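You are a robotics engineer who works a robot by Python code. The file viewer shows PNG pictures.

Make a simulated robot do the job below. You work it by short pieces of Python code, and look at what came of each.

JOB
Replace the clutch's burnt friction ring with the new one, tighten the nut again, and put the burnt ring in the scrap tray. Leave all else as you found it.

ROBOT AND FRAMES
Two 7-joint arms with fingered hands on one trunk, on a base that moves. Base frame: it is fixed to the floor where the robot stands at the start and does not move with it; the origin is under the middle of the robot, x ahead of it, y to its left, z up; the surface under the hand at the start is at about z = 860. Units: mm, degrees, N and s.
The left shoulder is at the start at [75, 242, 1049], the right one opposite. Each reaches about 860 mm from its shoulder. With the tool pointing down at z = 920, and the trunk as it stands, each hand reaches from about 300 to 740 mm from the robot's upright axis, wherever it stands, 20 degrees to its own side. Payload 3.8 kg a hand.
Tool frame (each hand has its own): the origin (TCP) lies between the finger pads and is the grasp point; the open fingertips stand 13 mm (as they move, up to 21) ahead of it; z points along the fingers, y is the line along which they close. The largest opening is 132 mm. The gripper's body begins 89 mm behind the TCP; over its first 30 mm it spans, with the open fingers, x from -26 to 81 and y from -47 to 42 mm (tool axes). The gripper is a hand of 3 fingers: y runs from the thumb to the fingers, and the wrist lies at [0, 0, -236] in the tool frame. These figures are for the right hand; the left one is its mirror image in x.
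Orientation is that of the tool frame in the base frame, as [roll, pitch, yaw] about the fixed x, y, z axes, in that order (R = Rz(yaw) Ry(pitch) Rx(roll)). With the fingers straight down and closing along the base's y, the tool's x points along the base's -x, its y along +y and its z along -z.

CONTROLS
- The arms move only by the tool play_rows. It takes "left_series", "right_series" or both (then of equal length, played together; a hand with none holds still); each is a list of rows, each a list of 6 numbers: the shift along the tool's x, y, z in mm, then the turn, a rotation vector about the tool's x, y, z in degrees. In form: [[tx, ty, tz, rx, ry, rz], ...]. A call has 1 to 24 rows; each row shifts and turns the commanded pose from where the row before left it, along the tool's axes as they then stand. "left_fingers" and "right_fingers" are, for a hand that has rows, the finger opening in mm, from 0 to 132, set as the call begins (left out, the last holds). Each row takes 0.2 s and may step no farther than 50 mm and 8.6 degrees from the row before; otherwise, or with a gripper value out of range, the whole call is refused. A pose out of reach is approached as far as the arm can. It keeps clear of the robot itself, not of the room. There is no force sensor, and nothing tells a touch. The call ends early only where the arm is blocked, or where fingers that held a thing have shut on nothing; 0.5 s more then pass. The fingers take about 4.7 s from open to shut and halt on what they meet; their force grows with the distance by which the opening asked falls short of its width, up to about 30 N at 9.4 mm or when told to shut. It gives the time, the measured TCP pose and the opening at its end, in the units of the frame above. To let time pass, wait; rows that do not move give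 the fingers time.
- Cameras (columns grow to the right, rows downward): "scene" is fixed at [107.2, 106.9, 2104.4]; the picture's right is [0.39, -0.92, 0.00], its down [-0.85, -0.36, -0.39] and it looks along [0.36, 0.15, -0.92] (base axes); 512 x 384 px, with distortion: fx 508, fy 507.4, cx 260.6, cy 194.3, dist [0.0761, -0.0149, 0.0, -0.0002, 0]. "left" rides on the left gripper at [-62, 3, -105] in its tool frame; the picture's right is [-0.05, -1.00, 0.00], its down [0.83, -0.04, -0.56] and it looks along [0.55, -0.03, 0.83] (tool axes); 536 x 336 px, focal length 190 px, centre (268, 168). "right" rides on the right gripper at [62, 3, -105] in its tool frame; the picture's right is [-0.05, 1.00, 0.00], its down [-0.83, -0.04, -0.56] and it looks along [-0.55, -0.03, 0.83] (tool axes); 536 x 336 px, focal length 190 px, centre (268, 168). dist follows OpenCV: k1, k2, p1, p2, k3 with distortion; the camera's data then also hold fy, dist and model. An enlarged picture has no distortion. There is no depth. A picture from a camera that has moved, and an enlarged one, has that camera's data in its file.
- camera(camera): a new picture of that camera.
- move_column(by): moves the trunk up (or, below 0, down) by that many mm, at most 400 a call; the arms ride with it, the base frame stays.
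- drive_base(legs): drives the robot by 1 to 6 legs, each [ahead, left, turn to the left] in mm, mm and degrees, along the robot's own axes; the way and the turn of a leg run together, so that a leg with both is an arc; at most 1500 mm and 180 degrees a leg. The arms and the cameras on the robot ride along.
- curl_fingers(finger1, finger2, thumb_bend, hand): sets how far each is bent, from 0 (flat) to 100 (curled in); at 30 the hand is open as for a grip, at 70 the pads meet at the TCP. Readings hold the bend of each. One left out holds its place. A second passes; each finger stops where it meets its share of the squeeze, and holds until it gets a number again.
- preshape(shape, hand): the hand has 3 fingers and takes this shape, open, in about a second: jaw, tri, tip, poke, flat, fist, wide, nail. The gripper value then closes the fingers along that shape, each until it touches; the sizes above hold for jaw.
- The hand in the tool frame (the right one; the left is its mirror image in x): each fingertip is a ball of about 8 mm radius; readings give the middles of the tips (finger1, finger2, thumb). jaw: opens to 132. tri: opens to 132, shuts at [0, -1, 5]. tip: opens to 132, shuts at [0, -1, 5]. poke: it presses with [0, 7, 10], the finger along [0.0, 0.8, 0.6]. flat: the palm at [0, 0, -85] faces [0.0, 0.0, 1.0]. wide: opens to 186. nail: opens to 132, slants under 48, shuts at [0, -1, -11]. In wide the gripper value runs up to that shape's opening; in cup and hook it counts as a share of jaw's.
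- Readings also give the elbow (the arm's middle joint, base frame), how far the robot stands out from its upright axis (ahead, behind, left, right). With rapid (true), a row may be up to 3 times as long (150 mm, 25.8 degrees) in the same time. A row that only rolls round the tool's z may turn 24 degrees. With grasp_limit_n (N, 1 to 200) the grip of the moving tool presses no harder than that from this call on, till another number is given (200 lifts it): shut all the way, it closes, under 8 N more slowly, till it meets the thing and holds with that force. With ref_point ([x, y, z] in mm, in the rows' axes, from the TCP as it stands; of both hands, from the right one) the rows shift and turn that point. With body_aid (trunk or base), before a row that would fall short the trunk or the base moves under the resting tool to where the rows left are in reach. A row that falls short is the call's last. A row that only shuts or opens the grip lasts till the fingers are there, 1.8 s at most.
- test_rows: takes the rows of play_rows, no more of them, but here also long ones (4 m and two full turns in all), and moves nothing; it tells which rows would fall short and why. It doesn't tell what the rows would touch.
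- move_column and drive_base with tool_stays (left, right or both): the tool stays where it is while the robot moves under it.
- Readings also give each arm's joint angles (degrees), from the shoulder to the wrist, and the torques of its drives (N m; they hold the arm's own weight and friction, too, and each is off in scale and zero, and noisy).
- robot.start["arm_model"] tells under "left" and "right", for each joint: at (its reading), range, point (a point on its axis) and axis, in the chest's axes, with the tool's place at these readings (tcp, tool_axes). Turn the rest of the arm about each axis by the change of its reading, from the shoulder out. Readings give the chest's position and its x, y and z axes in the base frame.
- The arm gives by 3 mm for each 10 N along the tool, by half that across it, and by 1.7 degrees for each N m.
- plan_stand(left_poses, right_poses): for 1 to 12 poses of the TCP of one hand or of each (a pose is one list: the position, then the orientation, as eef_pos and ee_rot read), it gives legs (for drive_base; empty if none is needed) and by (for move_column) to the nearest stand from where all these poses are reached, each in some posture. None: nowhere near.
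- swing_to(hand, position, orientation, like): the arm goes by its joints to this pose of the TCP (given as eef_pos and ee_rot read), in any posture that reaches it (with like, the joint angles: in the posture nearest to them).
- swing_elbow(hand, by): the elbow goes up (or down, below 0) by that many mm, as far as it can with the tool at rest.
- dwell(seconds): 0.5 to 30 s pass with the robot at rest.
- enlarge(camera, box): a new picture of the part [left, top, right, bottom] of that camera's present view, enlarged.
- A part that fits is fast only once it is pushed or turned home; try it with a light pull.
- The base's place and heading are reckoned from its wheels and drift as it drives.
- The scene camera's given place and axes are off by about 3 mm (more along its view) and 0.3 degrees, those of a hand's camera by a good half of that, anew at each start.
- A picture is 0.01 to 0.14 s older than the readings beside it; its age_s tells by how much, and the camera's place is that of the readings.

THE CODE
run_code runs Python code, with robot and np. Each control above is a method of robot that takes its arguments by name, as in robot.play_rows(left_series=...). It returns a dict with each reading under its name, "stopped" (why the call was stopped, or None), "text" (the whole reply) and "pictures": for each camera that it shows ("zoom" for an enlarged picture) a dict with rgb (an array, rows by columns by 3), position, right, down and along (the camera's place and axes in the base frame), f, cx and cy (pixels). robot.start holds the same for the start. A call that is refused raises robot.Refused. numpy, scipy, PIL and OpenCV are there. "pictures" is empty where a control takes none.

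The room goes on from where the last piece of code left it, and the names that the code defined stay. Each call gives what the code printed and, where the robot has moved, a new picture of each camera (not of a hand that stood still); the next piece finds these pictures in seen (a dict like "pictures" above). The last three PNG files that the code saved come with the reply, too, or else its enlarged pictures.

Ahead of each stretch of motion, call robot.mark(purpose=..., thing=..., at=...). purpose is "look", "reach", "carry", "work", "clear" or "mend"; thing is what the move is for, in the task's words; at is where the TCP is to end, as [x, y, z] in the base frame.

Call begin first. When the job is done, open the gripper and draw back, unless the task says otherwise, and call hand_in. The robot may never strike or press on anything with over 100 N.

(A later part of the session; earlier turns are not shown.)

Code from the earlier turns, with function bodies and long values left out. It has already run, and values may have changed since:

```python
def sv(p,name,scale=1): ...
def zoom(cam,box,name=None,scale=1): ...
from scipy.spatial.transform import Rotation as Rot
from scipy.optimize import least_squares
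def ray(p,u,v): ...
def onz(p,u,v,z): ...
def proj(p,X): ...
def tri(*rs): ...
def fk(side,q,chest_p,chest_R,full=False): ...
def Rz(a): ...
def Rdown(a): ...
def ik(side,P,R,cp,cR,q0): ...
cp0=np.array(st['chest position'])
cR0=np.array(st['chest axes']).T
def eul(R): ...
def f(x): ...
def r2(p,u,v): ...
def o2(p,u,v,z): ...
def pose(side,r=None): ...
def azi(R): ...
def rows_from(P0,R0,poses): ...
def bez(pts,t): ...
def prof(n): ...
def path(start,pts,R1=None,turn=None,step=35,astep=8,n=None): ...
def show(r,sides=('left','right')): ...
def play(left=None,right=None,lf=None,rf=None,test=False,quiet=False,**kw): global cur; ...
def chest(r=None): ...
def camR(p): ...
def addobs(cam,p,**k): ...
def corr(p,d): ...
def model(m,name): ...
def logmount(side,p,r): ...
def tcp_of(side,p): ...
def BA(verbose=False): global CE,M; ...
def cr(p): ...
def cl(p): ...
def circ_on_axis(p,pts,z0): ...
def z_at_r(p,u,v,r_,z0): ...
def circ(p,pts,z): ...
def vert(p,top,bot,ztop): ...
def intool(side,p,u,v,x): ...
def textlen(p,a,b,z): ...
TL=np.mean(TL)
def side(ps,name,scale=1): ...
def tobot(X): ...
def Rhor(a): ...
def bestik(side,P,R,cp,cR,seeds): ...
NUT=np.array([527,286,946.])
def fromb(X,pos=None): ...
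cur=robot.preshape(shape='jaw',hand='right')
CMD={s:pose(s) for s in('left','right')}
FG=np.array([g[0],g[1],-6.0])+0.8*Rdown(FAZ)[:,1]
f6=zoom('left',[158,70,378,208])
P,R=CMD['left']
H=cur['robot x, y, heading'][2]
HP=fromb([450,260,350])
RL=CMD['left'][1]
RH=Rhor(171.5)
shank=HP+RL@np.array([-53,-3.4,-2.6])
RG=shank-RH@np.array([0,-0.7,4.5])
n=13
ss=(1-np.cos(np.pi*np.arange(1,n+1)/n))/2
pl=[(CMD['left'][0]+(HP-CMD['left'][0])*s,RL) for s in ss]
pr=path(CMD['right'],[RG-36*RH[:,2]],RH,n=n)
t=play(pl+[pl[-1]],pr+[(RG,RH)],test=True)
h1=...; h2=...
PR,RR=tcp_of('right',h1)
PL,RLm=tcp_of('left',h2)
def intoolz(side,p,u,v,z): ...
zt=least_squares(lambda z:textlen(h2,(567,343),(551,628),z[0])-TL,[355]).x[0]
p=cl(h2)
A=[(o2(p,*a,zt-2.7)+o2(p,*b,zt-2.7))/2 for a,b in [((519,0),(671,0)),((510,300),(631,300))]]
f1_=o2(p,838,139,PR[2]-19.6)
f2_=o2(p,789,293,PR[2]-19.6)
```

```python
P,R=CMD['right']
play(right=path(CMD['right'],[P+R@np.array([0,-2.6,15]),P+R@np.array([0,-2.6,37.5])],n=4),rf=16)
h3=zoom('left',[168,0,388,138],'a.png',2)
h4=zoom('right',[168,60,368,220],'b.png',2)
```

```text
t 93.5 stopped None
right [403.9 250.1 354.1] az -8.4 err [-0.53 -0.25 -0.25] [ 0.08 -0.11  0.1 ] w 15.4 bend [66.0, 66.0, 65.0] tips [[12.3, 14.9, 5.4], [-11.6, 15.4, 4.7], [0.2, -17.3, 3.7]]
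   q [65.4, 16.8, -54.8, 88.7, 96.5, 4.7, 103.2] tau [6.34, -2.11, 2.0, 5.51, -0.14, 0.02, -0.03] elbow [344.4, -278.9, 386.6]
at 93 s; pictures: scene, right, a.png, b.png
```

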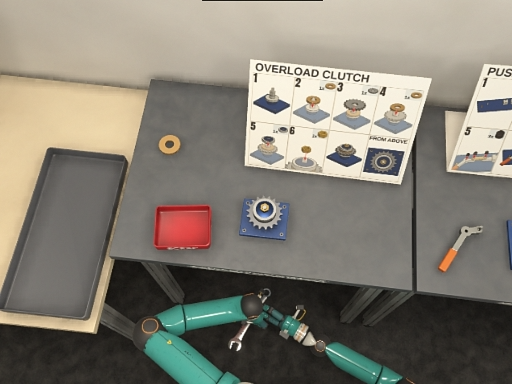

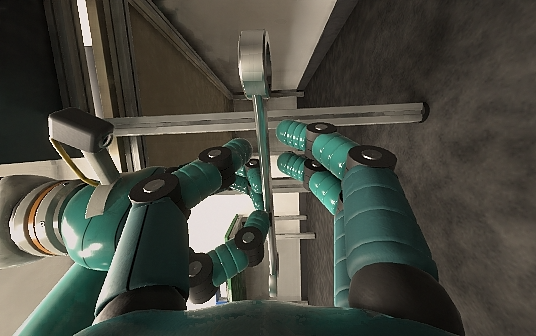

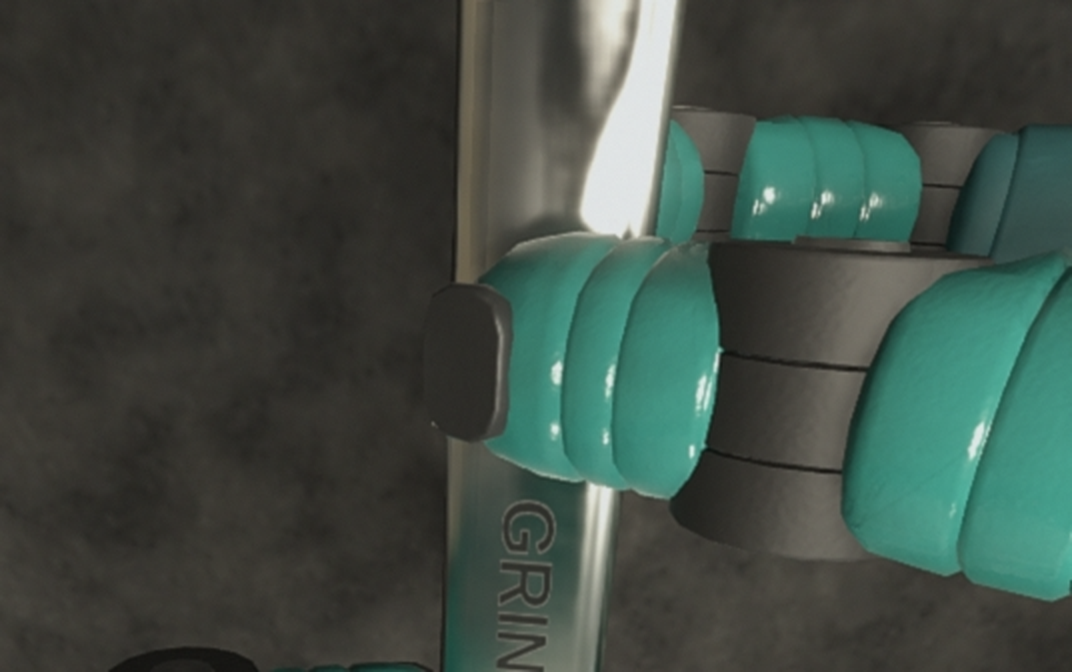

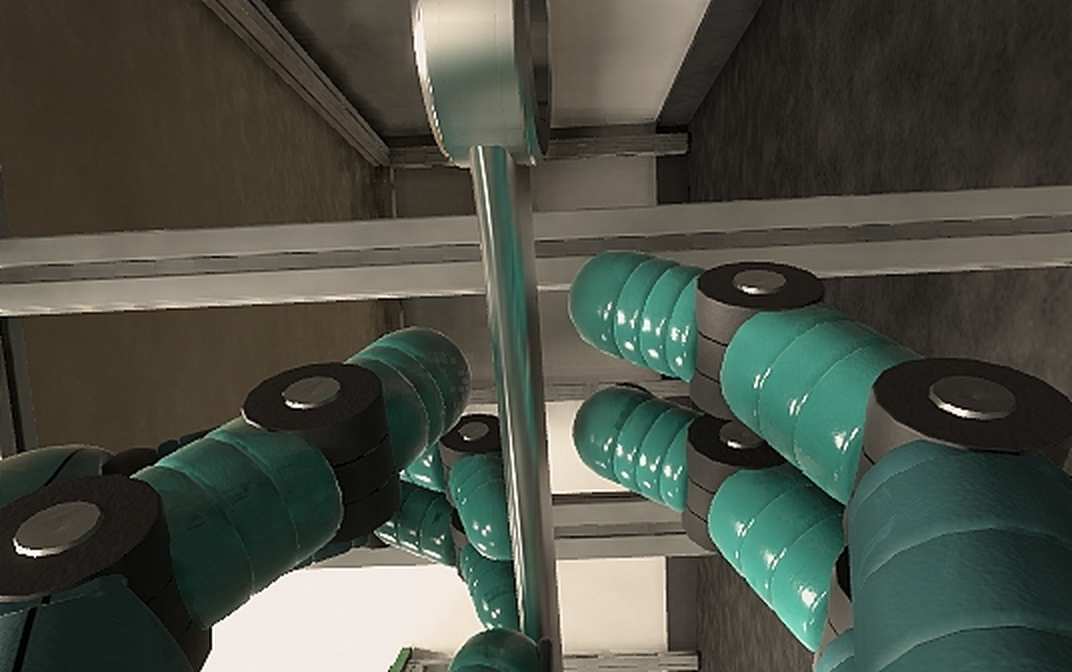

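```python
P,R=CMD['right']
play(right=[(P+R@np.array([0,0,-2.5]),R)],quiet=True)
play(right=[CMD['right']]*2,rf=0,grasp_limit_n=18)
h5=zoom('right',[168,60,368,220],'a.png',2)
h6=zoom('left',[118,0,418,300],'b.png',2)
```

```text
t 95.3 stopped None
right [404.7 247.8 354. ] az -8.4 err [ 0.64 -0.08 -0.35] [-0.01 -0.1   0.1 ] w 3.7 bend [70.0, 70.0, 68.0] tips [[12.4, 8.0, 4.9], [-11.6, 8.1, 5.6], [-0.6, -10.0, 3.2]]
   q [65.3, 17.0, -54.8, 89.0, 96.6, 4.7, 103.2] tau [6.95, -1.51, 1.91, 5.01, 0.0, 0.1, 0.01] elbow [339.8, -281.9, 386.8]
at 95 s; pictures: scene, right, a.png, b.png
```

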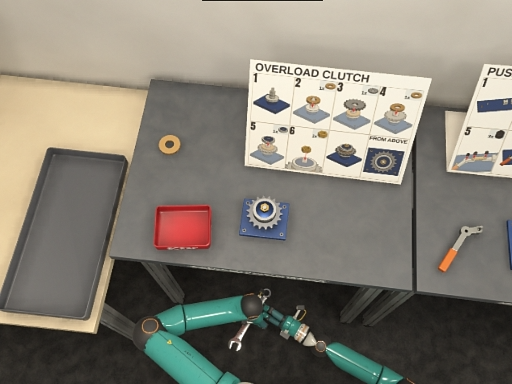

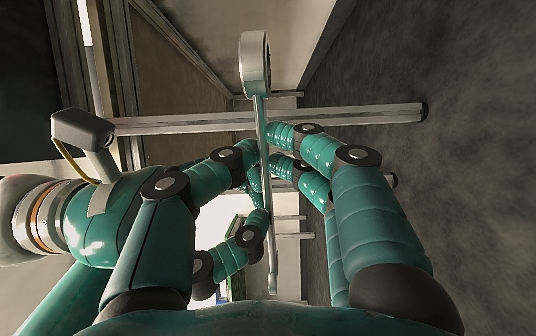

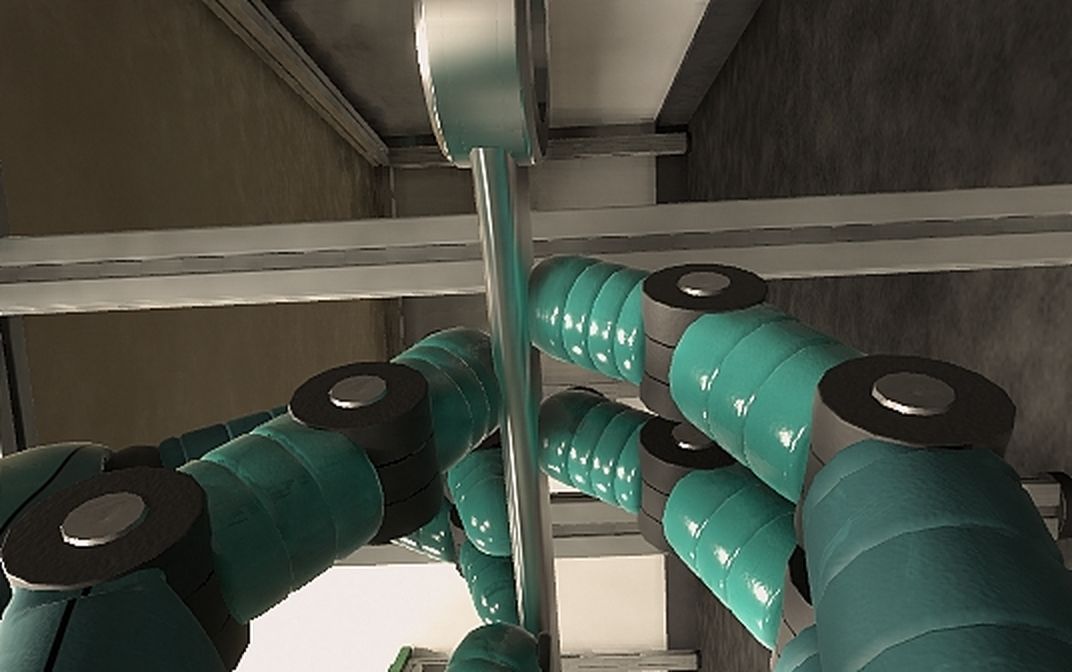

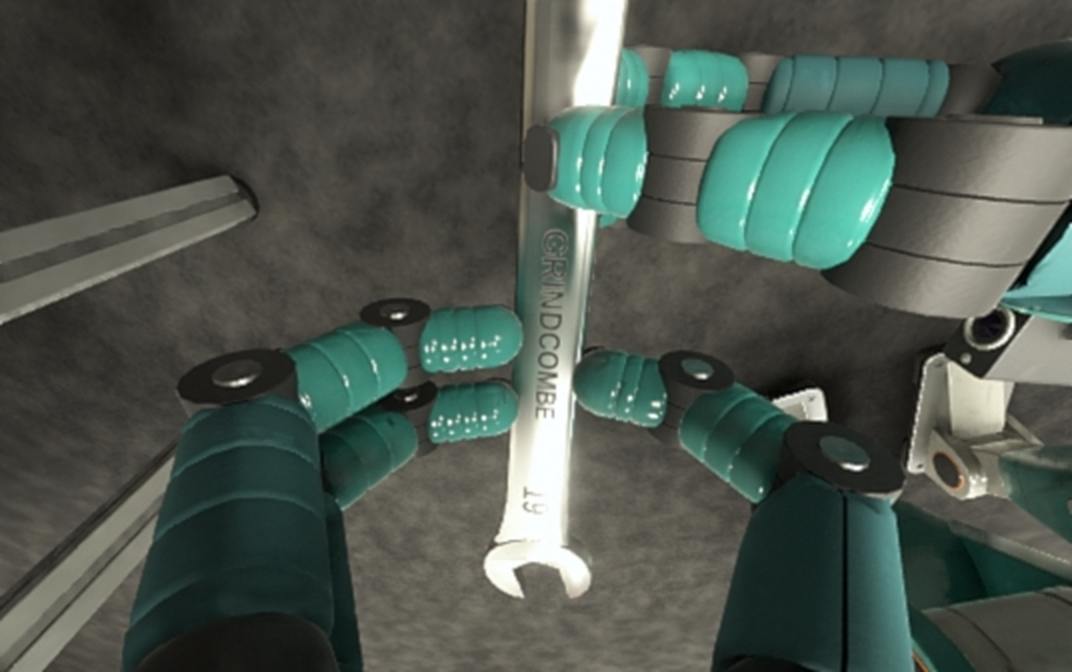

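```python
play(right=[CMD['right']]*2,rf=0,grasp_limit_n=25)
h7=zoom('right',[168,60,368,220],'a.png',2)
if not cur['stopped']:
    play([CMD['left']]*2,lf=32);show(cur,['right'])
h8=zoom('right',[168,60,368,220],'b.png',2)
h9=zoom('left',[118,0,418,300],'c.png',2)
```

```text
t 95.9 stopped None
right [404.8 247.9 354. ] az -8.4 err [ 0.74  0.02 -0.35] [-0.01 -0.1   0.1 ] w 3.8 bend [70.0, 70.0, 68.0] tips [[11.6, 6.5, 5.3], [-11.8, 6.9, 5.4], [-0.6, -10.0, 3.2]]
   q [65.3, 17.1, -54.8, 89.0, 96.7, 4.7, 103.1] tau [6.5, -0.91, 1.51, 5.55, 0.01, 0.03, 0.06] elbow [339.8, -281.9, 386.8]
t 97.5 stopped None
left [353.5 265.4 350.9] az 171.7 err [0.55 0.89 0.9 ] [-0.07  0.21  0.07] w 31.9 bend [65.0, 65.0, 48.0] tips [[-12.4, 24.2, -9.7], [12.1, 23.4, -11.5], [-0.2, -26.0, -12.5]]
   q [88.3, 89.4, -61.3, 133.9, -109.5, 77.3, -44.4] tau [5.49, 11.89, 4.89, 1.04, 0.0, 0.03, -0.07] elbow [158.1, 467.4, 669.2]
t 97.5 stopped None
right [404.7 247.5 354. ] az -8.4 err [ 0.64 -0.38 -0.35] [-0.16 -0.38  0.1 ] w 3.9 bend [71.0, 70.0, 69.0] tips [[11.5, 7.2, 3.9], [-12.0, 9.8, 5.2], [0.3, -9.5, 3.4]]
   q [65.2, 17.1, -54.7, 89.0, 96.4, 4.7, 103.2] tau [7.05, -1.9, 2.24, 6.08, 0.01, 0.16, 0.15] elbow [341.1, -278.9, 384.1]
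at 98 s; pictures: scene, left, a.png, b.png, c.png
```

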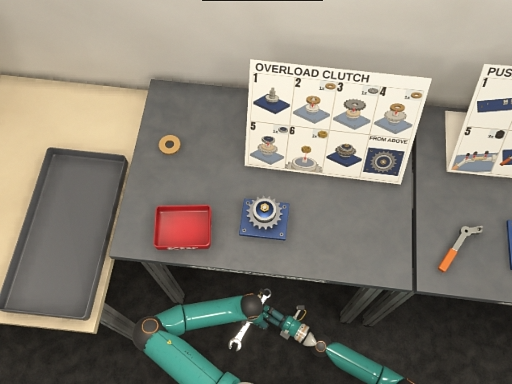

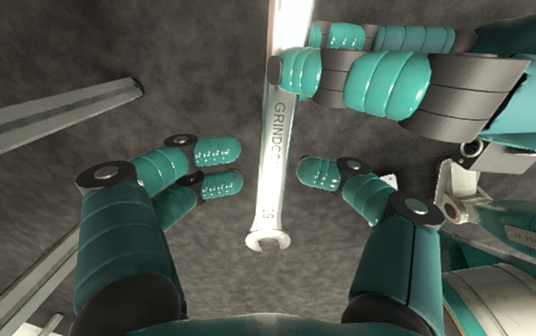

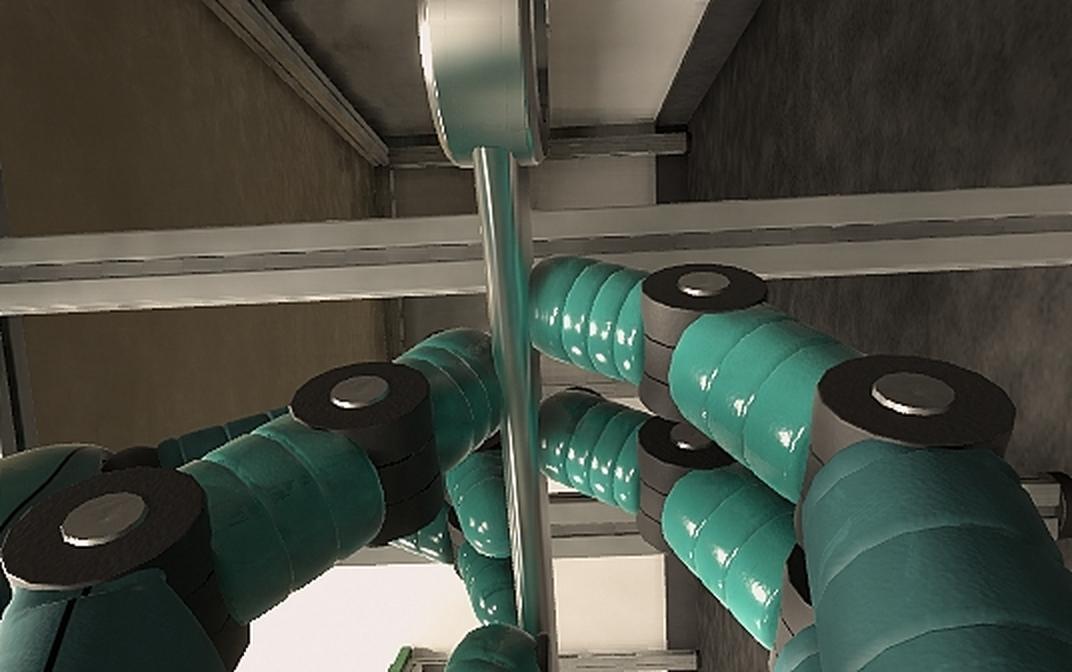

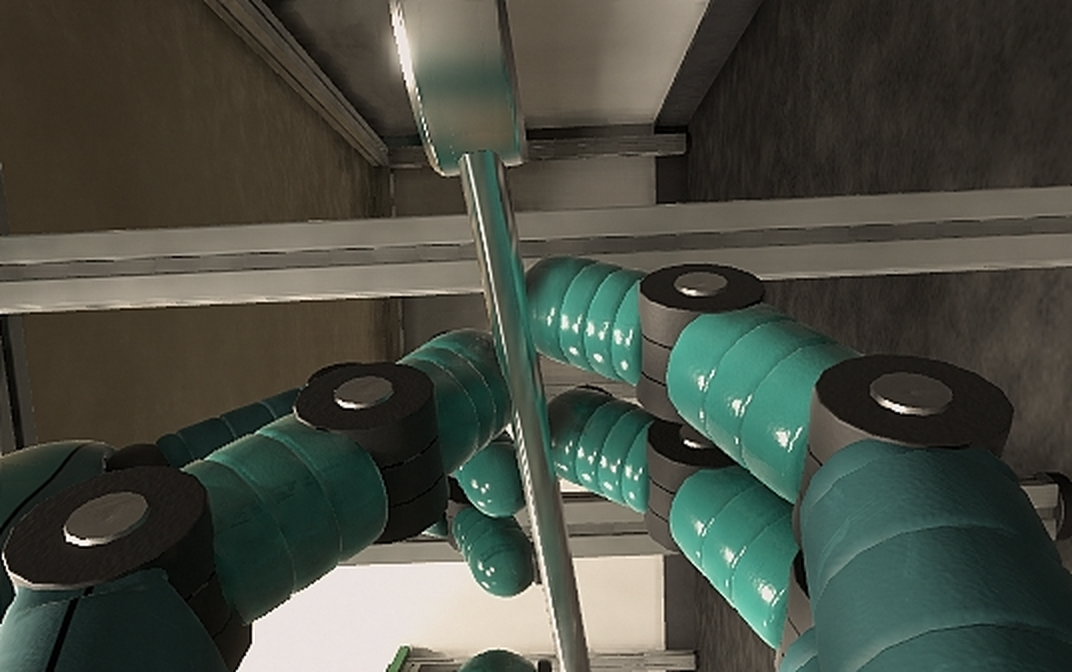

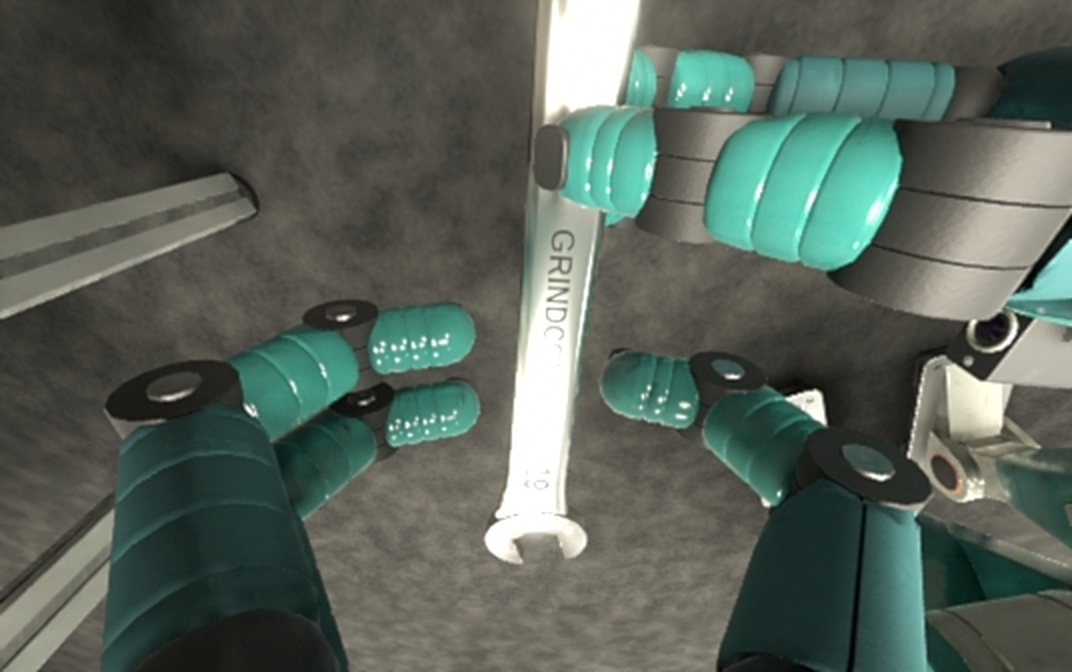

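```python
for a,b in [((463,160),(505,160)),((525,500),(556,500)),((559,670),(587,670))]:
    A=intoolz('right',h8,*a,2);B=intoolz('right',h8,*b,2);print((A+B)/2)
for bx,by,h in [(10,190,-5),(-10,200,-5)]:
    cpx=np.array([bx,by,0])+Rz(h)@cp0;cRx=Rz(h)@cR0;print('stand',bx,by,h)
    q=np.array([65,35,-60,115,120,30,90.])
    for a in (122,102,122,142,162):
        P=NUT-152*Rz(a)[:,0]
        q,e=ik('right',P,Rhor(a),cpx,cRx,q);print(a,q,round(e,1),fk('right',q,cpx,cRx,True)[2][3])
    for n_,P,a in [('wr',[685,500,857],177),('ring',[622,615,875],196),('tray',[420,465,885],204),('nut',[527,286,950],180),('nutup',[527,286,1010],180),('park',[600,400,875],180)]:
        q,e=ik('left',np.array(P,float),Rdown(a),cpx,cRx,np.array([115,45,-65,70,-90,97,-40.]));print(n_,q,round(e,1))
def Rw(a): return Rhor(a)@Rot.from_euler('z',5,degrees=True).as_matrix()
print(Rw(122)@np.array([-150,13,0]))
pl=path(CMD['left'],[HP+[0,0,40],fromb([490,290,430])],Rdown(180+H),n=12)
pr=path(CMD['right'],[fromb([510,150,350]),fromb([540,-80,470])],Rw(120+H),n=12)
play(pl,pr,test=True);
```

```text
[33.9  -3.69  2.  ]
[-21.96   1.22   2.  ]
[-64.64   5.8    2.  ]
stand 10 190 -5
122 [ 79.36  53.92 -60.89 120.48 161.37  43.75  86.08] 0.0 [ 306.8  -249.76  942.74]
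102 [ 75.49  43.15 -62.08 131.38 154.41  80.2   77.28] 0.0 [ 311.3  -205.92  894.91]
122 [ 78.64  53.56 -59.98 120.45 161.79  43.51  85.04] 0.0 [ 305.49 -249.22  939.24]
142 [ 83.56  51.6  -59.01 100.27 163.55   7.03  87.76] 0.0 [ 324.05 -234.5   954.07]
162 [ 91.51  40.36 -59.45  71.81 164.   -28.54  87.15] 0.0 [ 363.53 -169.93  962.5 ]
wr [104.51  64.86 -65.92  57.9  -90.32  93.6  -71.1 ] 0.0
ring [ 98.69  84.22 -65.44  70.19 -84.15  92.17 -58.84] 0.0
tray [104.73 102.63 -69.66 131.66 -76.41  84.29  -6.61] 0.0
nut [114.81  61.04 -61.7  100.36 -79.94 102.67 -17.84] 0.0
nutup [121.19  60.35 -60.08  95.32 -75.72 108.45 -18.86] 0.0
park [104.09  69.67 -64.03  89.51 -86.92  95.   -40.85] 0.0
stand -10 200 -5
122 [ 80.6   54.92 -61.13 116.78 161.11  39.93  88.34] 0.0 [ 288.29 -242.44  950.67]
102 [ 76.88  45.72 -61.85 128.79 156.21  76.65  79.86] 0.0 [ 292.88 -206.31  907.88]
122 [ 79.84  54.56 -60.14 116.75 161.62  39.68  87.18] 0.0 [ 287.03 -241.93  947.04]
142 [ 84.13  50.96 -58.19  95.46 162.68   2.87  88.85] 0.0 [ 307.04 -220.96  955.1 ]
162 [ 92.74  38.54 -58.71  64.83 164.   -33.49  86.67] 0.0 [ 348.69 -148.95  965.11]
wr [106.9   59.41 -66.8   48.55 -91.55  93.81 -74.79] 0.0
ring [100.28  79.6  -65.    64.32 -86.15  93.49 -60.12] 0.0
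tray [103.93  98.29 -68.14 127.74 -77.25  85.83  -6.14] 0.0
nut [115.47  57.91 -62.23  94.64 -81.6  103.15 -20.59] 0.0
nutup [121.72  57.15 -60.68  89.54 -77.9  108.9  -21.78] 0.0
park [105.42  65.77 -64.47  83.43 -88.09  95.63 -43.04] 0.0
[-79.79 127.68   0.12]
every row is in reach
left fingertips at the last pose, as now bent (base frame): [[386.0, 333.0, 440.0], [364.0, 326.0, 441.0], [390.0, 282.0, 442.0]]
right fingertips at the last pose, as now bent (base frame): [[553.0, -37.0, 461.0], [536.0, -20.0, 462.0], [545.0, -30.0, 478.0]]
at 98 s; pictures: scene
```

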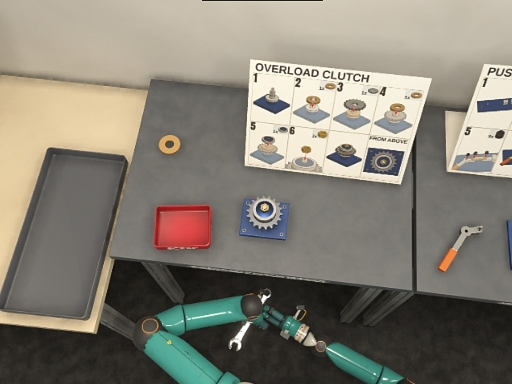

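```python
robot.mark(purpose='carry',thing='wrench',at=[620,140,1000])
pl=path(CMD['left'],[HP+[0,0,40],fromb([490,290,430])],Rdown(180+H),n=6)
play(pl,quiet=True)
cur=robot.drive_base(legs=[[-230,0,0]]);print(cur['stopped'],cur['robot x, y, heading'],cur['stands out'])
if not cur['stopped']:
    cur=robot.move_column(by=360);print(cur['text'])
CMD={s:pose(s) for s in('left','right')}
print(tobot(CMD['left'][0]),tobot(CMD['right'][0]))
h10=zoom('right',[168,60,368,220],'a.png',2)
```

```text
None [-217.0, -191.8, 17.2] [579.0, 294.0, 600.0, 322.0]
t: 106.1
left_eef_pos: [165.2, 234.7, 788.3]
left_ee_rot: [-179.9, -0.1, -162.6]
left_width: 31.9
left_shape: nail
left_bend: [65.0, 65.0, 48.0]
left_fingertips: [[-12.4, 24.2, -9.7], [12.1, 23.4, -11.5], [-0.2, -26.0, -12.5]]
left_joint angles: [74.6, 76.0, -43.2, 108.6, -96.6, 93.0, -41.1]
left_joint torques: [8.64, 13.53, 6.54, 0.58, 0.09, 0.05, -0.05]
left_elbow: [-103.8, 363.6, 1012.8]
right_eef_pos: [186.8, 178.0, 713.8]
right_ee_rot: [-89.9, -0.1, -8.5]
right_width: 3.7
right_shape: jaw
right_bend: [71.0, 70.0, 69.0]
right_fingertips: [[11.5, 7.5, 5.3], [-12.0, 9.8, 5.2], [0.3, -9.5, 3.4]]
right_joint angles: [45.2, -2.5, -31.2, 74.0, 96.7, -20.8, 87.5]
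right_joint torques: [7.96, -2.85, -0.2, 6.77, 0.58, -0.08, 0.04]
right_elbow: [3.8, -313.7, 745.5]
trunk travel left (down, up): [-362.0, 120.0]
robot x, y, heading: [-215.4, -190.1, 17.1]
stands out: [578.0, 280.0, 572.0, 312.0]
chest position: [-175.8, -180.3, 1060.6]
chest axes: [[0.8431, 0.2589, -0.4713], [-0.2936, 0.9559, -0.0001], [0.4505, 0.1384, 0.882]]
[488.68 294.11 788.3 ] [492.66 233.56 713.8 ]
at 106 s; pictures: scene, right, left, a.png
```

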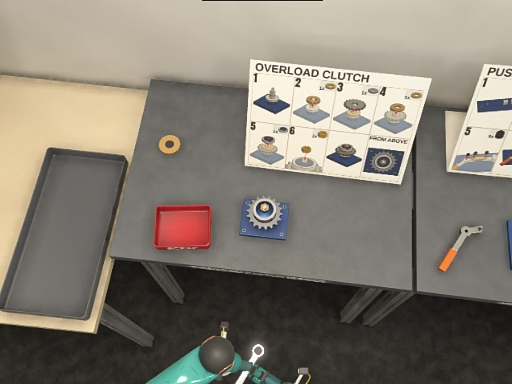

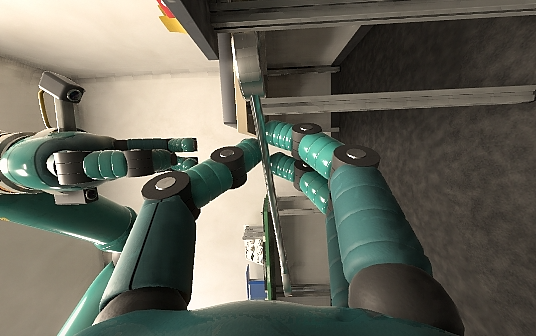

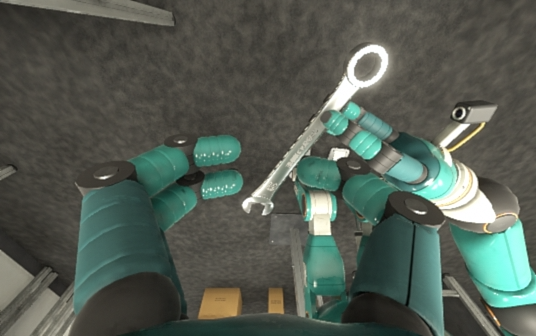

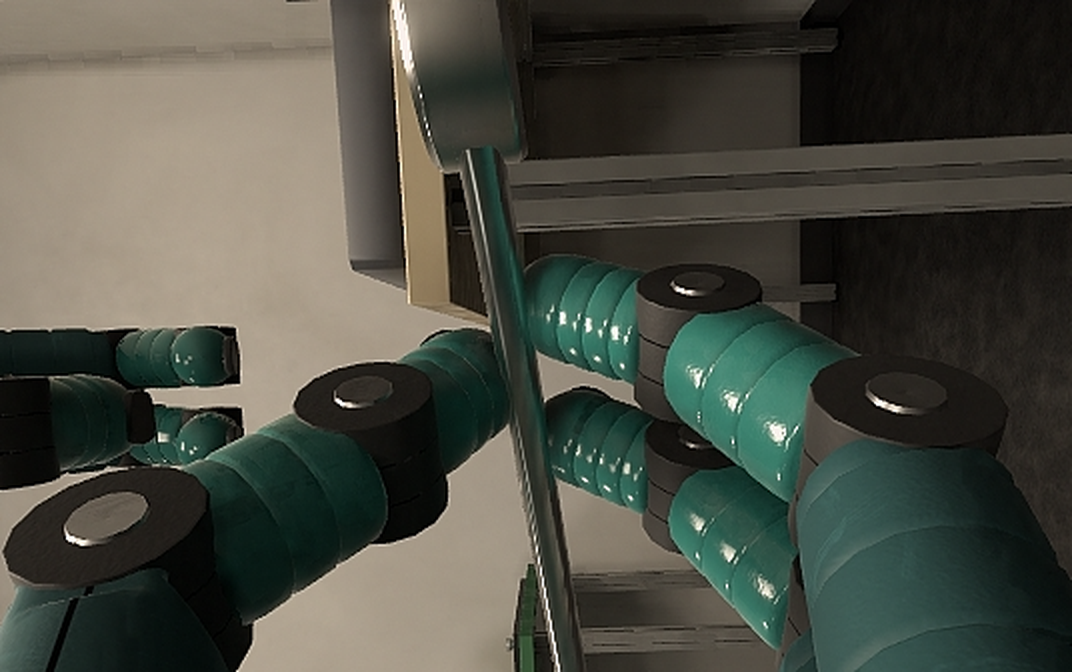

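```python
e1=zoom('right',[130,0,250,75],'a.png',2)
H=cur['robot x, y, heading'][2]
ST=[10,190,-5]
def now(X): return fromb(Rz(-ST[2])@(np.array(X,float)-[ST[0],ST[1],0]))
pl=path(CMD['left'],[now([500,395,1005])+[0,0,-60],now([500,395,1005])],Rdown(47+H),turn=-133.3,n=18)
pr=path(CMD['right'],[fromb([540,-20,730]),fromb([540,-60,1000]),now([668,100,1000])],Rw(127.4+H),n=18)
t=play(pl,pr,test=True)
```

```text
every row is in reach
left fingertips at the last pose, as now bent (base frame): [[179.0, 163.0, 1017.0], [189.0, 185.0, 1018.0], [139.0, 196.0, 1019.0]]
right fingertips at the last pose, as now bent (base frame): [[441.0, -28.0, 993.0], [421.0, -14.0, 993.0], [431.0, -24.0, 1010.0]]
at 106 s; pictures: scene, a.png
```

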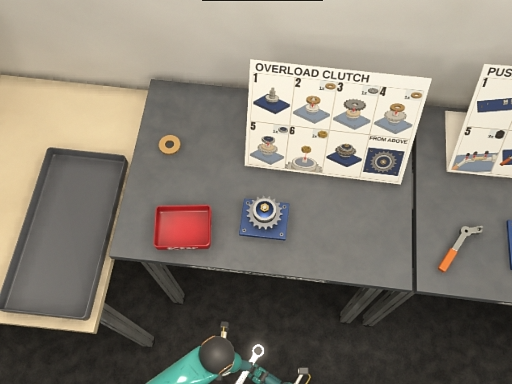

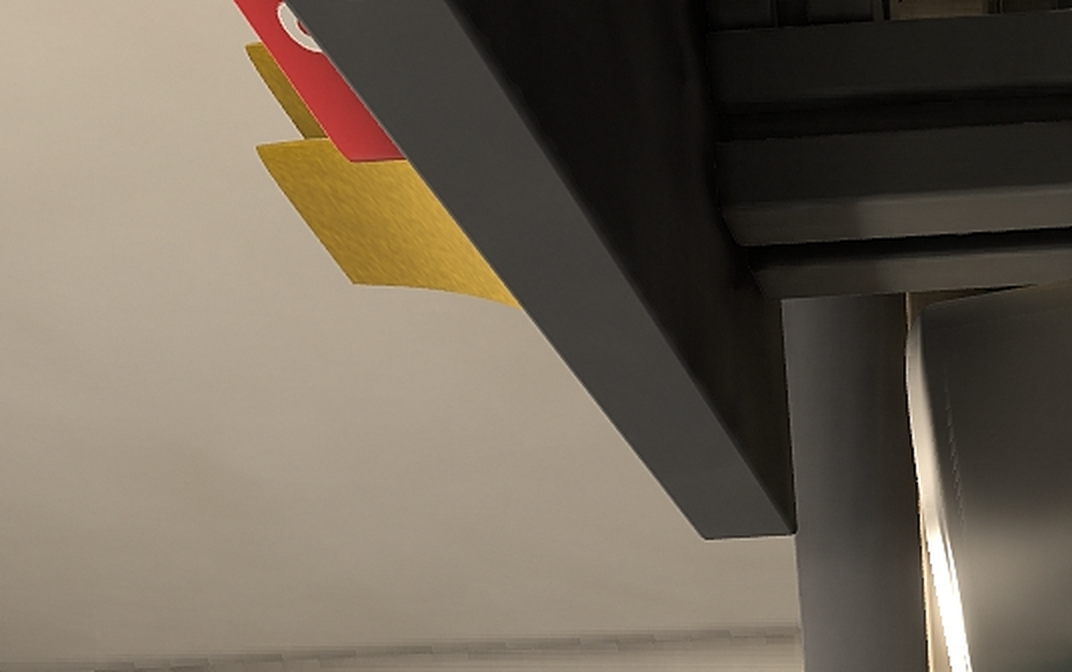

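```python
play(pl,pr)
if not cur['stopped']:
    cur=robot.drive_base(legs=[[260,350,-22]]);print(cur['stopped'],cur['robot x, y, heading'])
    cur=robot.preshape(shape='jaw',hand='left')
    CMD={s:pose(s) for s in('left','right')}
    play([CMD['left']],lf=32,grasp_limit_n=200)
    CMD={s:pose(s) for s in('left','right')};show(cur);print(cur['robot x, y, heading'])
```

```text
t 110.8 stopped None
left [ 161.7  183.9 1007.8] az 64.2 err [ 0.23 -0.29  2.8 ] [-0.04 -0.09  0.1 ] w 31.9 bend [65.0, 65.0, 48.0] tips [[-12.4, 24.2, -9.7], [12.1, 23.4, -11.5], [-0.2, -26.0, -12.5]]
   q [111.9, 78.5, -52.0, 105.9, -72.9, 110.1, -164.8] tau [8.82, 5.22, 5.73, -1.18, 0.04, 0.05, -0.09] elbow [-60.5, 348.0, 1134.1]
right [ 426.9  -25.9 1000.2] az -35.7 err [-1.22  0.03  0.2 ] [-0.36  0.01 -0.17] w 3.3 bend [71.0, 70.0, 69.0] tips [[11.5, 7.5, 5.3], [-11.5, 8.2, 4.9], [0.3, -9.5, 3.4]]
   q [62.0, -3.8, 13.0, 110.5, 33.1, -60.9, 156.3] tau [10.99, 0.39, -1.2, 5.02, 0.58, 0.81, 0.03] elbow [84.4, -279.6, 790.6]
None [9.2, 176.5, -5.6]
t 118.6 stopped None
left [ 502.5  377.4 1007.5] az 41.3 err [-1.1 -1.2  1.9] [0. 0. 0.] w 32.2 bend [61.0, 61.0, 60.0] tips [[-11.8, 23.4, 4.4], [11.7, 24.0, 4.6], [-0.1, -24.7, 3.8]]
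   q [111.9, 78.5, -51.9, 106.0, -72.8, 110.1, -164.6] tau [8.56, 6.57, 5.9, -0.95, 0.08, -0.02, -0.01] elbow [357.1, 613.0, 1134.1]
t 118.6 stopped None
left [ 502.5  377.4 1007.5] az 41.3 err [0. 0. 0.] [0. 0. 0.] w 32.2 bend [61.0, 61.0, 60.0] tips [[-11.8, 23.4, 4.4], [11.7, 24.0, 4.6], [-0.1, -24.7, 3.8]]
   q [111.9, 78.5, -51.9, 106.0, -72.8, 110.1, -164.6] tau [8.56, 6.57, 5.9, -0.95, 0.08, -0.02, -0.01] elbow [357.1, 613.0, 1134.1]
right [ 665.3   81.5 1000.9] az -58.4 err [0. 0. 0.] [0. 0. 0.] w 3.3 bend [71.0, 70.0, 69.0] tips [[11.5, 7.5, 5.3], [-11.5, 8.2, 4.9], [0.3, -9.5, 3.4]]
   q [62.0, -3.8, 13.0, 110.5, 33.1, -60.9, 156.3] tau [11.2, 0.57, -0.88, 5.02, 0.56, 0.82, 0.15] elbow [252.4, -20.0, 791.0]
[9.3, 176.6, -5.6]
at 119 s; pictures: scene, right, left
```

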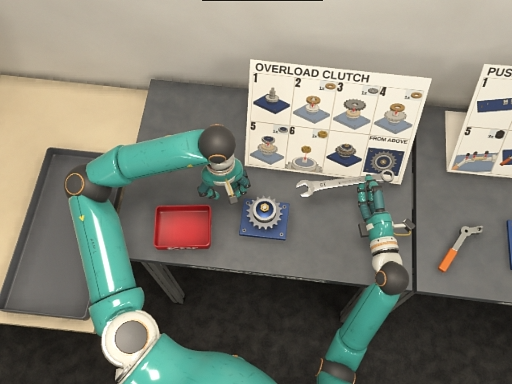

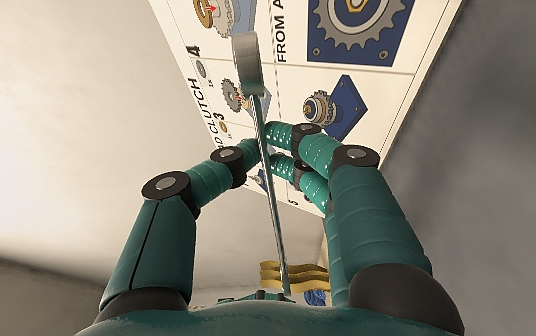

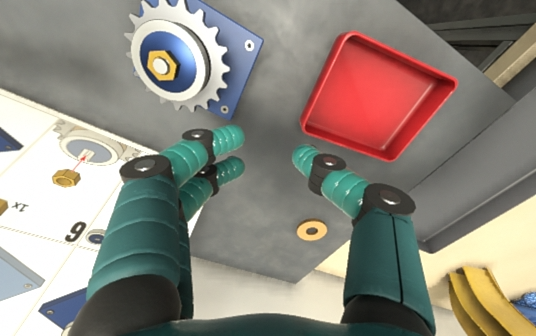

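```python
cp,cR=chest();q0=np.array(cur['right_joint angles'])
for seed_,P in (([85,54,-60,115,160,40,86],[665,90,1020]),([85,54,-60,115,-20,-40,-94],[665,90,1020]),([75,40,-45,115,150,45,80],[665,90,1020])):
    q1,e=ik('right',np.array(P,float),Rw(122),cp,cR,np.array(seed_,float));print(q1,e)
    for s in np.linspace(0,1,9):
        p,R,pts,_=fk('right',q0+(q1-q0)*s,cp,cR,True);print(p,'jaw',p+R@[-168,14,0],'ring',p+R@[65,-6,0],'z',R[:,2],'el',pts[3])
    q=q1
    for a in (122,102,112,122,132,142,152,162):
        q,e=ik('right',NUT-152*Rz(a)[:,0],Rw(a),cp,cR,q);print(a,q,round(e,1),fk('right',q,cp,cR,True)[2][3])
```

```text
[104.21  66.52 -78.18 112.76 164.    33.65 111.99] 0.005483993300825078
[666.15  81.42 999.54] jaw [577.62 224.87 999.62] ring [ 700.43   25.88 1000.09] z [ 0.85  0.53 -0.01] el [252.92 -17.84 791.46]
[ 621.52  159.5  1105.19] jaw [ 507.69  278.69 1069.79] ring [ 665.4   113.34 1119.45] z [0.66 0.71 0.24] el [285.33 -54.09 812.59]
[ 557.78  221.45 1162.56] jaw [ 429.98  313.73 1102.83] ring [ 606.97  185.64 1186.19] z [0.42 0.83 0.37] el [312.65 -89.92 840.64]
[ 504.97  260.56 1182.3 ] jaw [ 367.58  329.42 1113.01] ring [ 557.86  233.77 1209.6 ] z [0.23 0.88 0.41] el [ 333.57 -125.22  874.29]
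[ 481.7   278.93 1178.  ] jaw [ 335.74  333.49 1113.68] ring [ 537.94  257.64 1203.38] z [0.15 0.9  0.41] el [ 346.94 -159.88  912.05]
[ 494.67  278.64 1157.45] jaw [ 342.69  333.59 1109.48] ring [ 553.3   257.2  1176.53] z [0.2  0.9  0.38] el [ 351.87 -193.74  952.28]
[ 540.3   254.59 1122.72] jaw [ 390.79  327.85 1096.32] ring [ 598.03  226.1  1133.49] z [0.37 0.87 0.31] el [ 347.72 -226.53  993.17]
[ 604.97  194.96 1075.34] jaw [ 474.49  301.41 1067.56] ring [ 655.4   153.68 1078.92] z [0.62 0.77 0.18] el [ 334.2  -257.88 1032.78]
[ 665.   90. 1020.] jaw [ 575.67  232.95 1020.7 ] ring [ 699.59   34.65 1020.31] z [ 0.85  0.53 -0.  ] el [ 311.4  -287.27 1069.06]
122 [ 96.68  55.43 -81.01 119.17 155.82  50.32 109.27] 0.0 [ 335.51 -251.27 1009.93]
102 [ 94.08  45.41 -80.56 129.61 158.86  88.17  98.44] 0.0 [ 352.51 -208.34  974.43]
112 [ 95.16  51.91 -80.66 125.81 158.79  69.12 103.16] 0.0 [ 341.43 -237.49  994.66]
122 [ 95.94  55.33 -80.1  119.16 156.04  50.04 108.46] 0.0 [ 334.55 -251.73 1006.72]
132 [ 94.92  55.31 -76.84 110.11 150.01  30.99 114.47] 0.0 [ 333.13 -252.81 1003.69]
142 [ 89.44  50.78 -66.2   98.84 143.32   9.9  116.42] 0.0 [ 333.53 -239.89  972.62]
152 [ 86.15  42.77 -55.45  85.43 144.45 -11.44 109.25] 0.0 [ 341.07 -207.67  942.38]
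162 [ 88.89  34.74 -51.18  69.45 147.69 -30.47 102.38] 0.0 [ 358.56 -164.07  939.59]
[ 90.39  62.55 -59.58 112.41  -4.1  -31.55 -89.38] 0.0009480406305773273
[666.15  81.42 999.54] jaw [577.62 224.87 999.62] ring [ 700.43   25.88 1000.09] z [ 0.85  0.53 -0.01] el [252.92 -17.84 791.46]
[ 669.13   99.12 1039.85] jaw [611.24 200.86 918.54] ring [ 691.33   60.09 1087.22] z [0.86 0.51 0.02] el [277.58 -54.68 805.81]
[ 667.3   118.11 1069.13] jaw [676.94 116.94 900.83] ring [ 663.28  119.06 1134.27] z [0.86 0.5  0.05] el [298.52 -91.32 825.72]
[ 663.19  135.4  1086.15] jaw [733.05  31.57 973.2 ] ring [ 635.97  175.96 1129.45] z [0.86 0.5  0.07] el [ 314.87 -127.44  850.42]
[ 659.17  147.76 1090.84] jaw [ 744.13    2.5  1100.69] ring [ 626.33  204.   1086.44] z [0.86 0.51 0.09] el [ 325.86 -162.71  879.05]
[ 657.04  151.94 1084.25] jaw [ 704.63   50.3  1210.03] ring [ 638.87  190.94 1035.16] z [0.85 0.52 0.1 ] el [ 330.85 -196.8   910.62]
[ 657.7   145.03 1068.42] jaw [ 640.51  145.31 1236.13] ring [ 664.66  144.43 1003.52] z [0.84 0.53 0.09] el [ 329.32 -229.36  944.1 ]
[ 660.87  124.78 1046.05] jaw [ 589.46  225.47 1160.86] ring [ 688.71   85.45 1002.02] z [0.84 0.54 0.05] el [ 320.92 -259.98  978.33]
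[ 665.   90. 1020.] jaw [ 575.67  232.95 1020.7 ] ring [ 699.59   34.65 1020.31] z [ 0.85  0.53 -0.  ] el [ 305.48 -288.25 1012.12]
122 [ 81.28  50.92 -62.02 118.83 -18.11 -44.8  -89.76] 0.0 [ 311.83 -251.43  939.4 ]
102 [ 77.4   40.11 -63.14 129.26 -25.51 -80.98 -98.08] 0.0 [ 315.28 -205.74  892.83]
112 [ 78.65  46.77 -61.75 125.44 -20.51 -63.05 -94.01] 0.0 [ 310.96 -236.05  916.62]
122 [ 80.6   50.59 -61.17 118.81 -17.74 -44.57 -90.75] 0.0 [ 310.57 -250.9   936.03]
132 [ 82.96  51.27 -60.89 109.8  -16.62 -26.16 -88.46] 0.0 [ 316.26 -250.92  948.06]
142 [ 85.63  49.05 -60.54  98.71 -16.18  -8.   -87.41] 0.0 [ 328.16 -237.47  953.68]
152 [ 89.    44.48 -60.44  85.51 -15.63   9.94 -87.61] 0.0 [ 345.23 -211.37  957.6 ]
162 [ 93.36  37.78 -60.86  69.61 -14.98  28.11 -88.58] 0.0 [ 365.02 -171.66  964.  ]
[104.21  66.52 -78.18 112.76 164.    33.65 111.99] 0.008487794386788183
[666.15  81.42 999.54] jaw [577.62 224.87 999.62] ring [ 700.43   25.88 1000.09] z [ 0.85  0.53 -0.01] el [252.92 -17.84 791.46]
[ 621.52  159.5  1105.19] jaw [ 507.69  278.69 1069.79] ring [ 665.4   113.33 1119.44] z [0.66 0.71 0.24] el [285.33 -54.09 812.59]
[ 557.78  221.44 1162.56] jaw [ 429.99  313.73 1102.82] ring [ 606.98  185.64 1186.19] z [0.42 0.83 0.37] el [312.65 -89.92 840.64]
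[ 504.98  260.56 1182.3 ] jaw [ 367.59  329.41 1113.01] ring [ 557.86  233.76 1209.6 ] z [0.23 0.88 0.41] el [ 333.56 -125.22  874.28]
[ 481.71  278.93 1178.  ] jaw [ 335.75  333.49 1113.68] ring [ 537.95  257.62 1203.38] z [0.15 0.9  0.41] el [ 346.93 -159.89  912.04]
[ 494.68  278.63 1157.45] jaw [ 342.7   333.58 1109.49] ring [ 553.3   257.19 1176.53] z [0.2  0.9  0.38] el [ 351.86 -193.74  952.27]
[ 540.31  254.58 1122.72] jaw [ 390.8   327.84 1096.32] ring [ 598.04  226.09 1133.49] z [0.37 0.87 0.31] el [ 347.72 -226.53  993.16]
[ 604.97  194.96 1075.34] jaw [ 474.49  301.41 1067.56] ring [ 655.4   153.68 1078.92] z [0.62 0.77 0.18] el [ 334.2  -257.88 1032.77]
[ 665.   90. 1020.] jaw [ 575.67  232.95 1020.69] ring [ 699.59   34.65 1020.31] z [0.85 0.53 0.  ] el [ 311.4  -287.27 1069.05]
122 [ 96.68  55.43 -81.01 119.17 155.82  50.32 109.27] 0.0 [ 335.51 -251.27 1009.92]
102 [ 94.07  45.41 -80.56 129.61 158.86  88.17  98.44] 0.0 [ 352.51 -208.34  974.42]
112 [ 95.16  51.91 -80.66 125.81 158.79  69.12 103.16] 0.0 [ 341.42 -237.49  994.65]
122 [ 95.93  55.33 -80.1  119.16 156.04  50.04 108.46] 0.0 [ 334.54 -251.73 1006.71]
132 [ 94.92  55.31 -76.84 110.11 150.01  30.98 114.47] 0.0 [ 333.13 -252.81 1003.69]
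142 [ 89.44  50.78 -66.2   98.84 143.32   9.9  116.42] 0.0 [ 333.53 -239.89  972.61]
152 [ 86.15  42.77 -55.45  85.43 144.45 -11.44 109.24] 0.0 [ 341.07 -207.67  942.38]
162 [ 88.89  34.74 -51.18  69.45 147.69 -30.47 102.38] 0.0 [ 358.56 -164.07  939.6 ]
at 119 s; pictures: none, as the robot has not moved
```

```python
play(right=path(CMD['right'],[[660,75,1060]],n=4),quiet=True)
Pg=np.array([665,85,1040.])
q1,e=ik('right',Pg,Rw(122),cp,cR,np.array([95,62,-68,112,-15,-35,-80.]));print(q1,e)
cur=robot.swing_to(hand='right',position=Pg.tolist(),orientation=eul(Rw(122)),like=q1.tolist());CMD['right']=(Pg,Rw(122));show(cur)
h11=zoom('right',[168,60,368,220],'a.png',2)
k1=zoom('left',[90,0,290,130],'b.png',2)
k2=zoom('scene',[235,140,415,260],'c.png',2)
```

```text
[ 99.66  66.77 -68.86 113.13  -6.53 -31.68 -79.56] 0.0005823241988075995
Traceback (most recent call last):
  File "code56", line 5, in <module>
    cur=robot.swing_to(hand='right',position=Pg.tolist(),orientation=eul(Rw(122)),like=q1.tolist());CMD['right']=(Pg,Rw(122));show(cur)
Refused: it found no way there; nothing moved
at 120 s; pictures: scene, right
```

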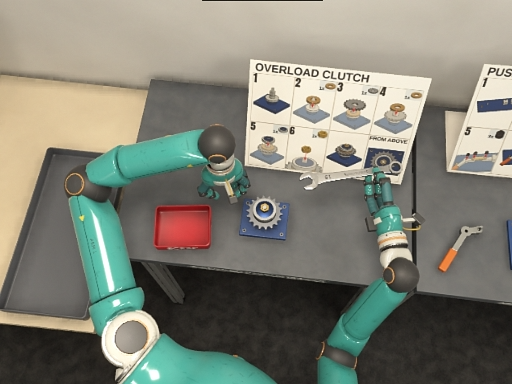

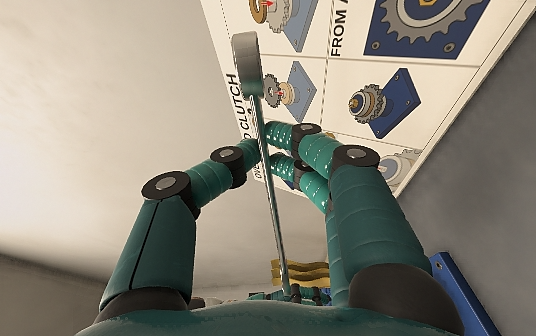

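```python
def rollz(start,deg,dP=(0,0,0),n=10):
    P,R=start;return [(P+np.array(dP)*s,R@Rot.from_euler('z',deg*s,degrees=True).as_matrix()) for s in prof(n)]
show(cur,['right'])
pr=rollz(CMD['right'],-180)
t=play(right=pr,test=True)
if 'fall short' not in t['text']:
    play(right=pr)
    cur=robot.swing_elbow(hand='right',by=220);show(cur,['right'])
    pr=rollz(CMD['right'],-180)
    t=play(right=pr,test=True)
    if 'fall short' not in t['text']: play(right=pr)
h11=zoom('right',[168,60,368,220],'a.png',2)
k1=zoom('left',[90,0,290,130],'b.png',2)
k2=zoom('scene',[235,140,415,260],'c.png',2)
```

```text
t 119.8 stopped None
right [ 661.8   74.4 1059.7] az -58.4 err [ 1.8 -0.6 -0.3] [0. 0. 0.] w 3.3 bend [71.0, 70.0, 69.0] tips [[11.5, 7.5, 5.3], [-11.5, 8.2, 4.9], [0.3, -9.5, 3.4]]
   q [70.3, -4.9, 17.5, 113.1, 29.6, -70.5, 159.4] tau [12.2, 1.43, -1.08, 4.44, 0.58, 0.95, 0.12] elbow [287.3, -5.3, 822.0]
every row is in reach
right fingertips at the last pose, as now bent (base frame): [[659.0, 87.0, 1067.0], [672.0, 67.0, 1066.0], [663.0, 77.0, 1050.0]]
t 122.3 stopped None
right [ 661.7   74.7 1059.7] az 121.7 err [ 1.7 -0.3 -0.3] [0.01 0.36 0.13] w 1.9 bend [70.0, 71.0, 69.0] tips [[11.6, 8.6, 4.4], [-11.0, 6.3, 3.8], [0.4, -10.4, 4.3]]
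   q [77.0, 52.9, -31.9, 113.5, 24.2, -37.2, 50.0] tau [12.28, 4.23, 6.01, 1.36, -0.46, 0.59, -0.13] elbow [299.8, -269.3, 945.0]
t 124.6 stopped None
right [ 662.1   74.3 1059.7] az 121.8 err [ 2.1 -0.7 -0.3] [-0.1   0.17  0.22] w 2.5 bend [70.0, 71.0, 69.0] tips [[11.6, 8.6, 4.4], [-11.0, 6.3, 3.8], [0.4, -10.4, 4.3]]
   q [130.1, 70.4, -105.5, 114.6, -22.0, -35.4, 133.7] tau [12.12, 1.86, 6.27, -1.41, -0.43, -0.59, -0.15] elbow [295.3, -277.7, 1165.8]
every row is in reach
right fingertips at the last pose, as now bent (base frame): [[671.0, 68.0, 1050.0], [658.0, 87.0, 1054.0], [665.0, 76.0, 1069.0]]
t 127.1 stopped None
right [ 661.3   74.7 1059.8] az -58.5 err [ 1.3 -0.3 -0.2] [-0.  -0.  -0.1] w 2.9 bend [71.0, 70.0, 69.0] tips [[11.7, 5.8, 3.9], [-12.3, 7.5, 5.3], [-0.3, -10.2, 3.3]]
   q [143.6, 66.0, -123.7, 114.5, -29.1, -40.9, -30.4] tau [12.17, 2.25, 5.12, -2.45, -0.38, -0.72, 0.11] elbow [297.2, -250.9, 1209.3]
at 127 s; pictures: scene, a.png, b.png, c.png
```

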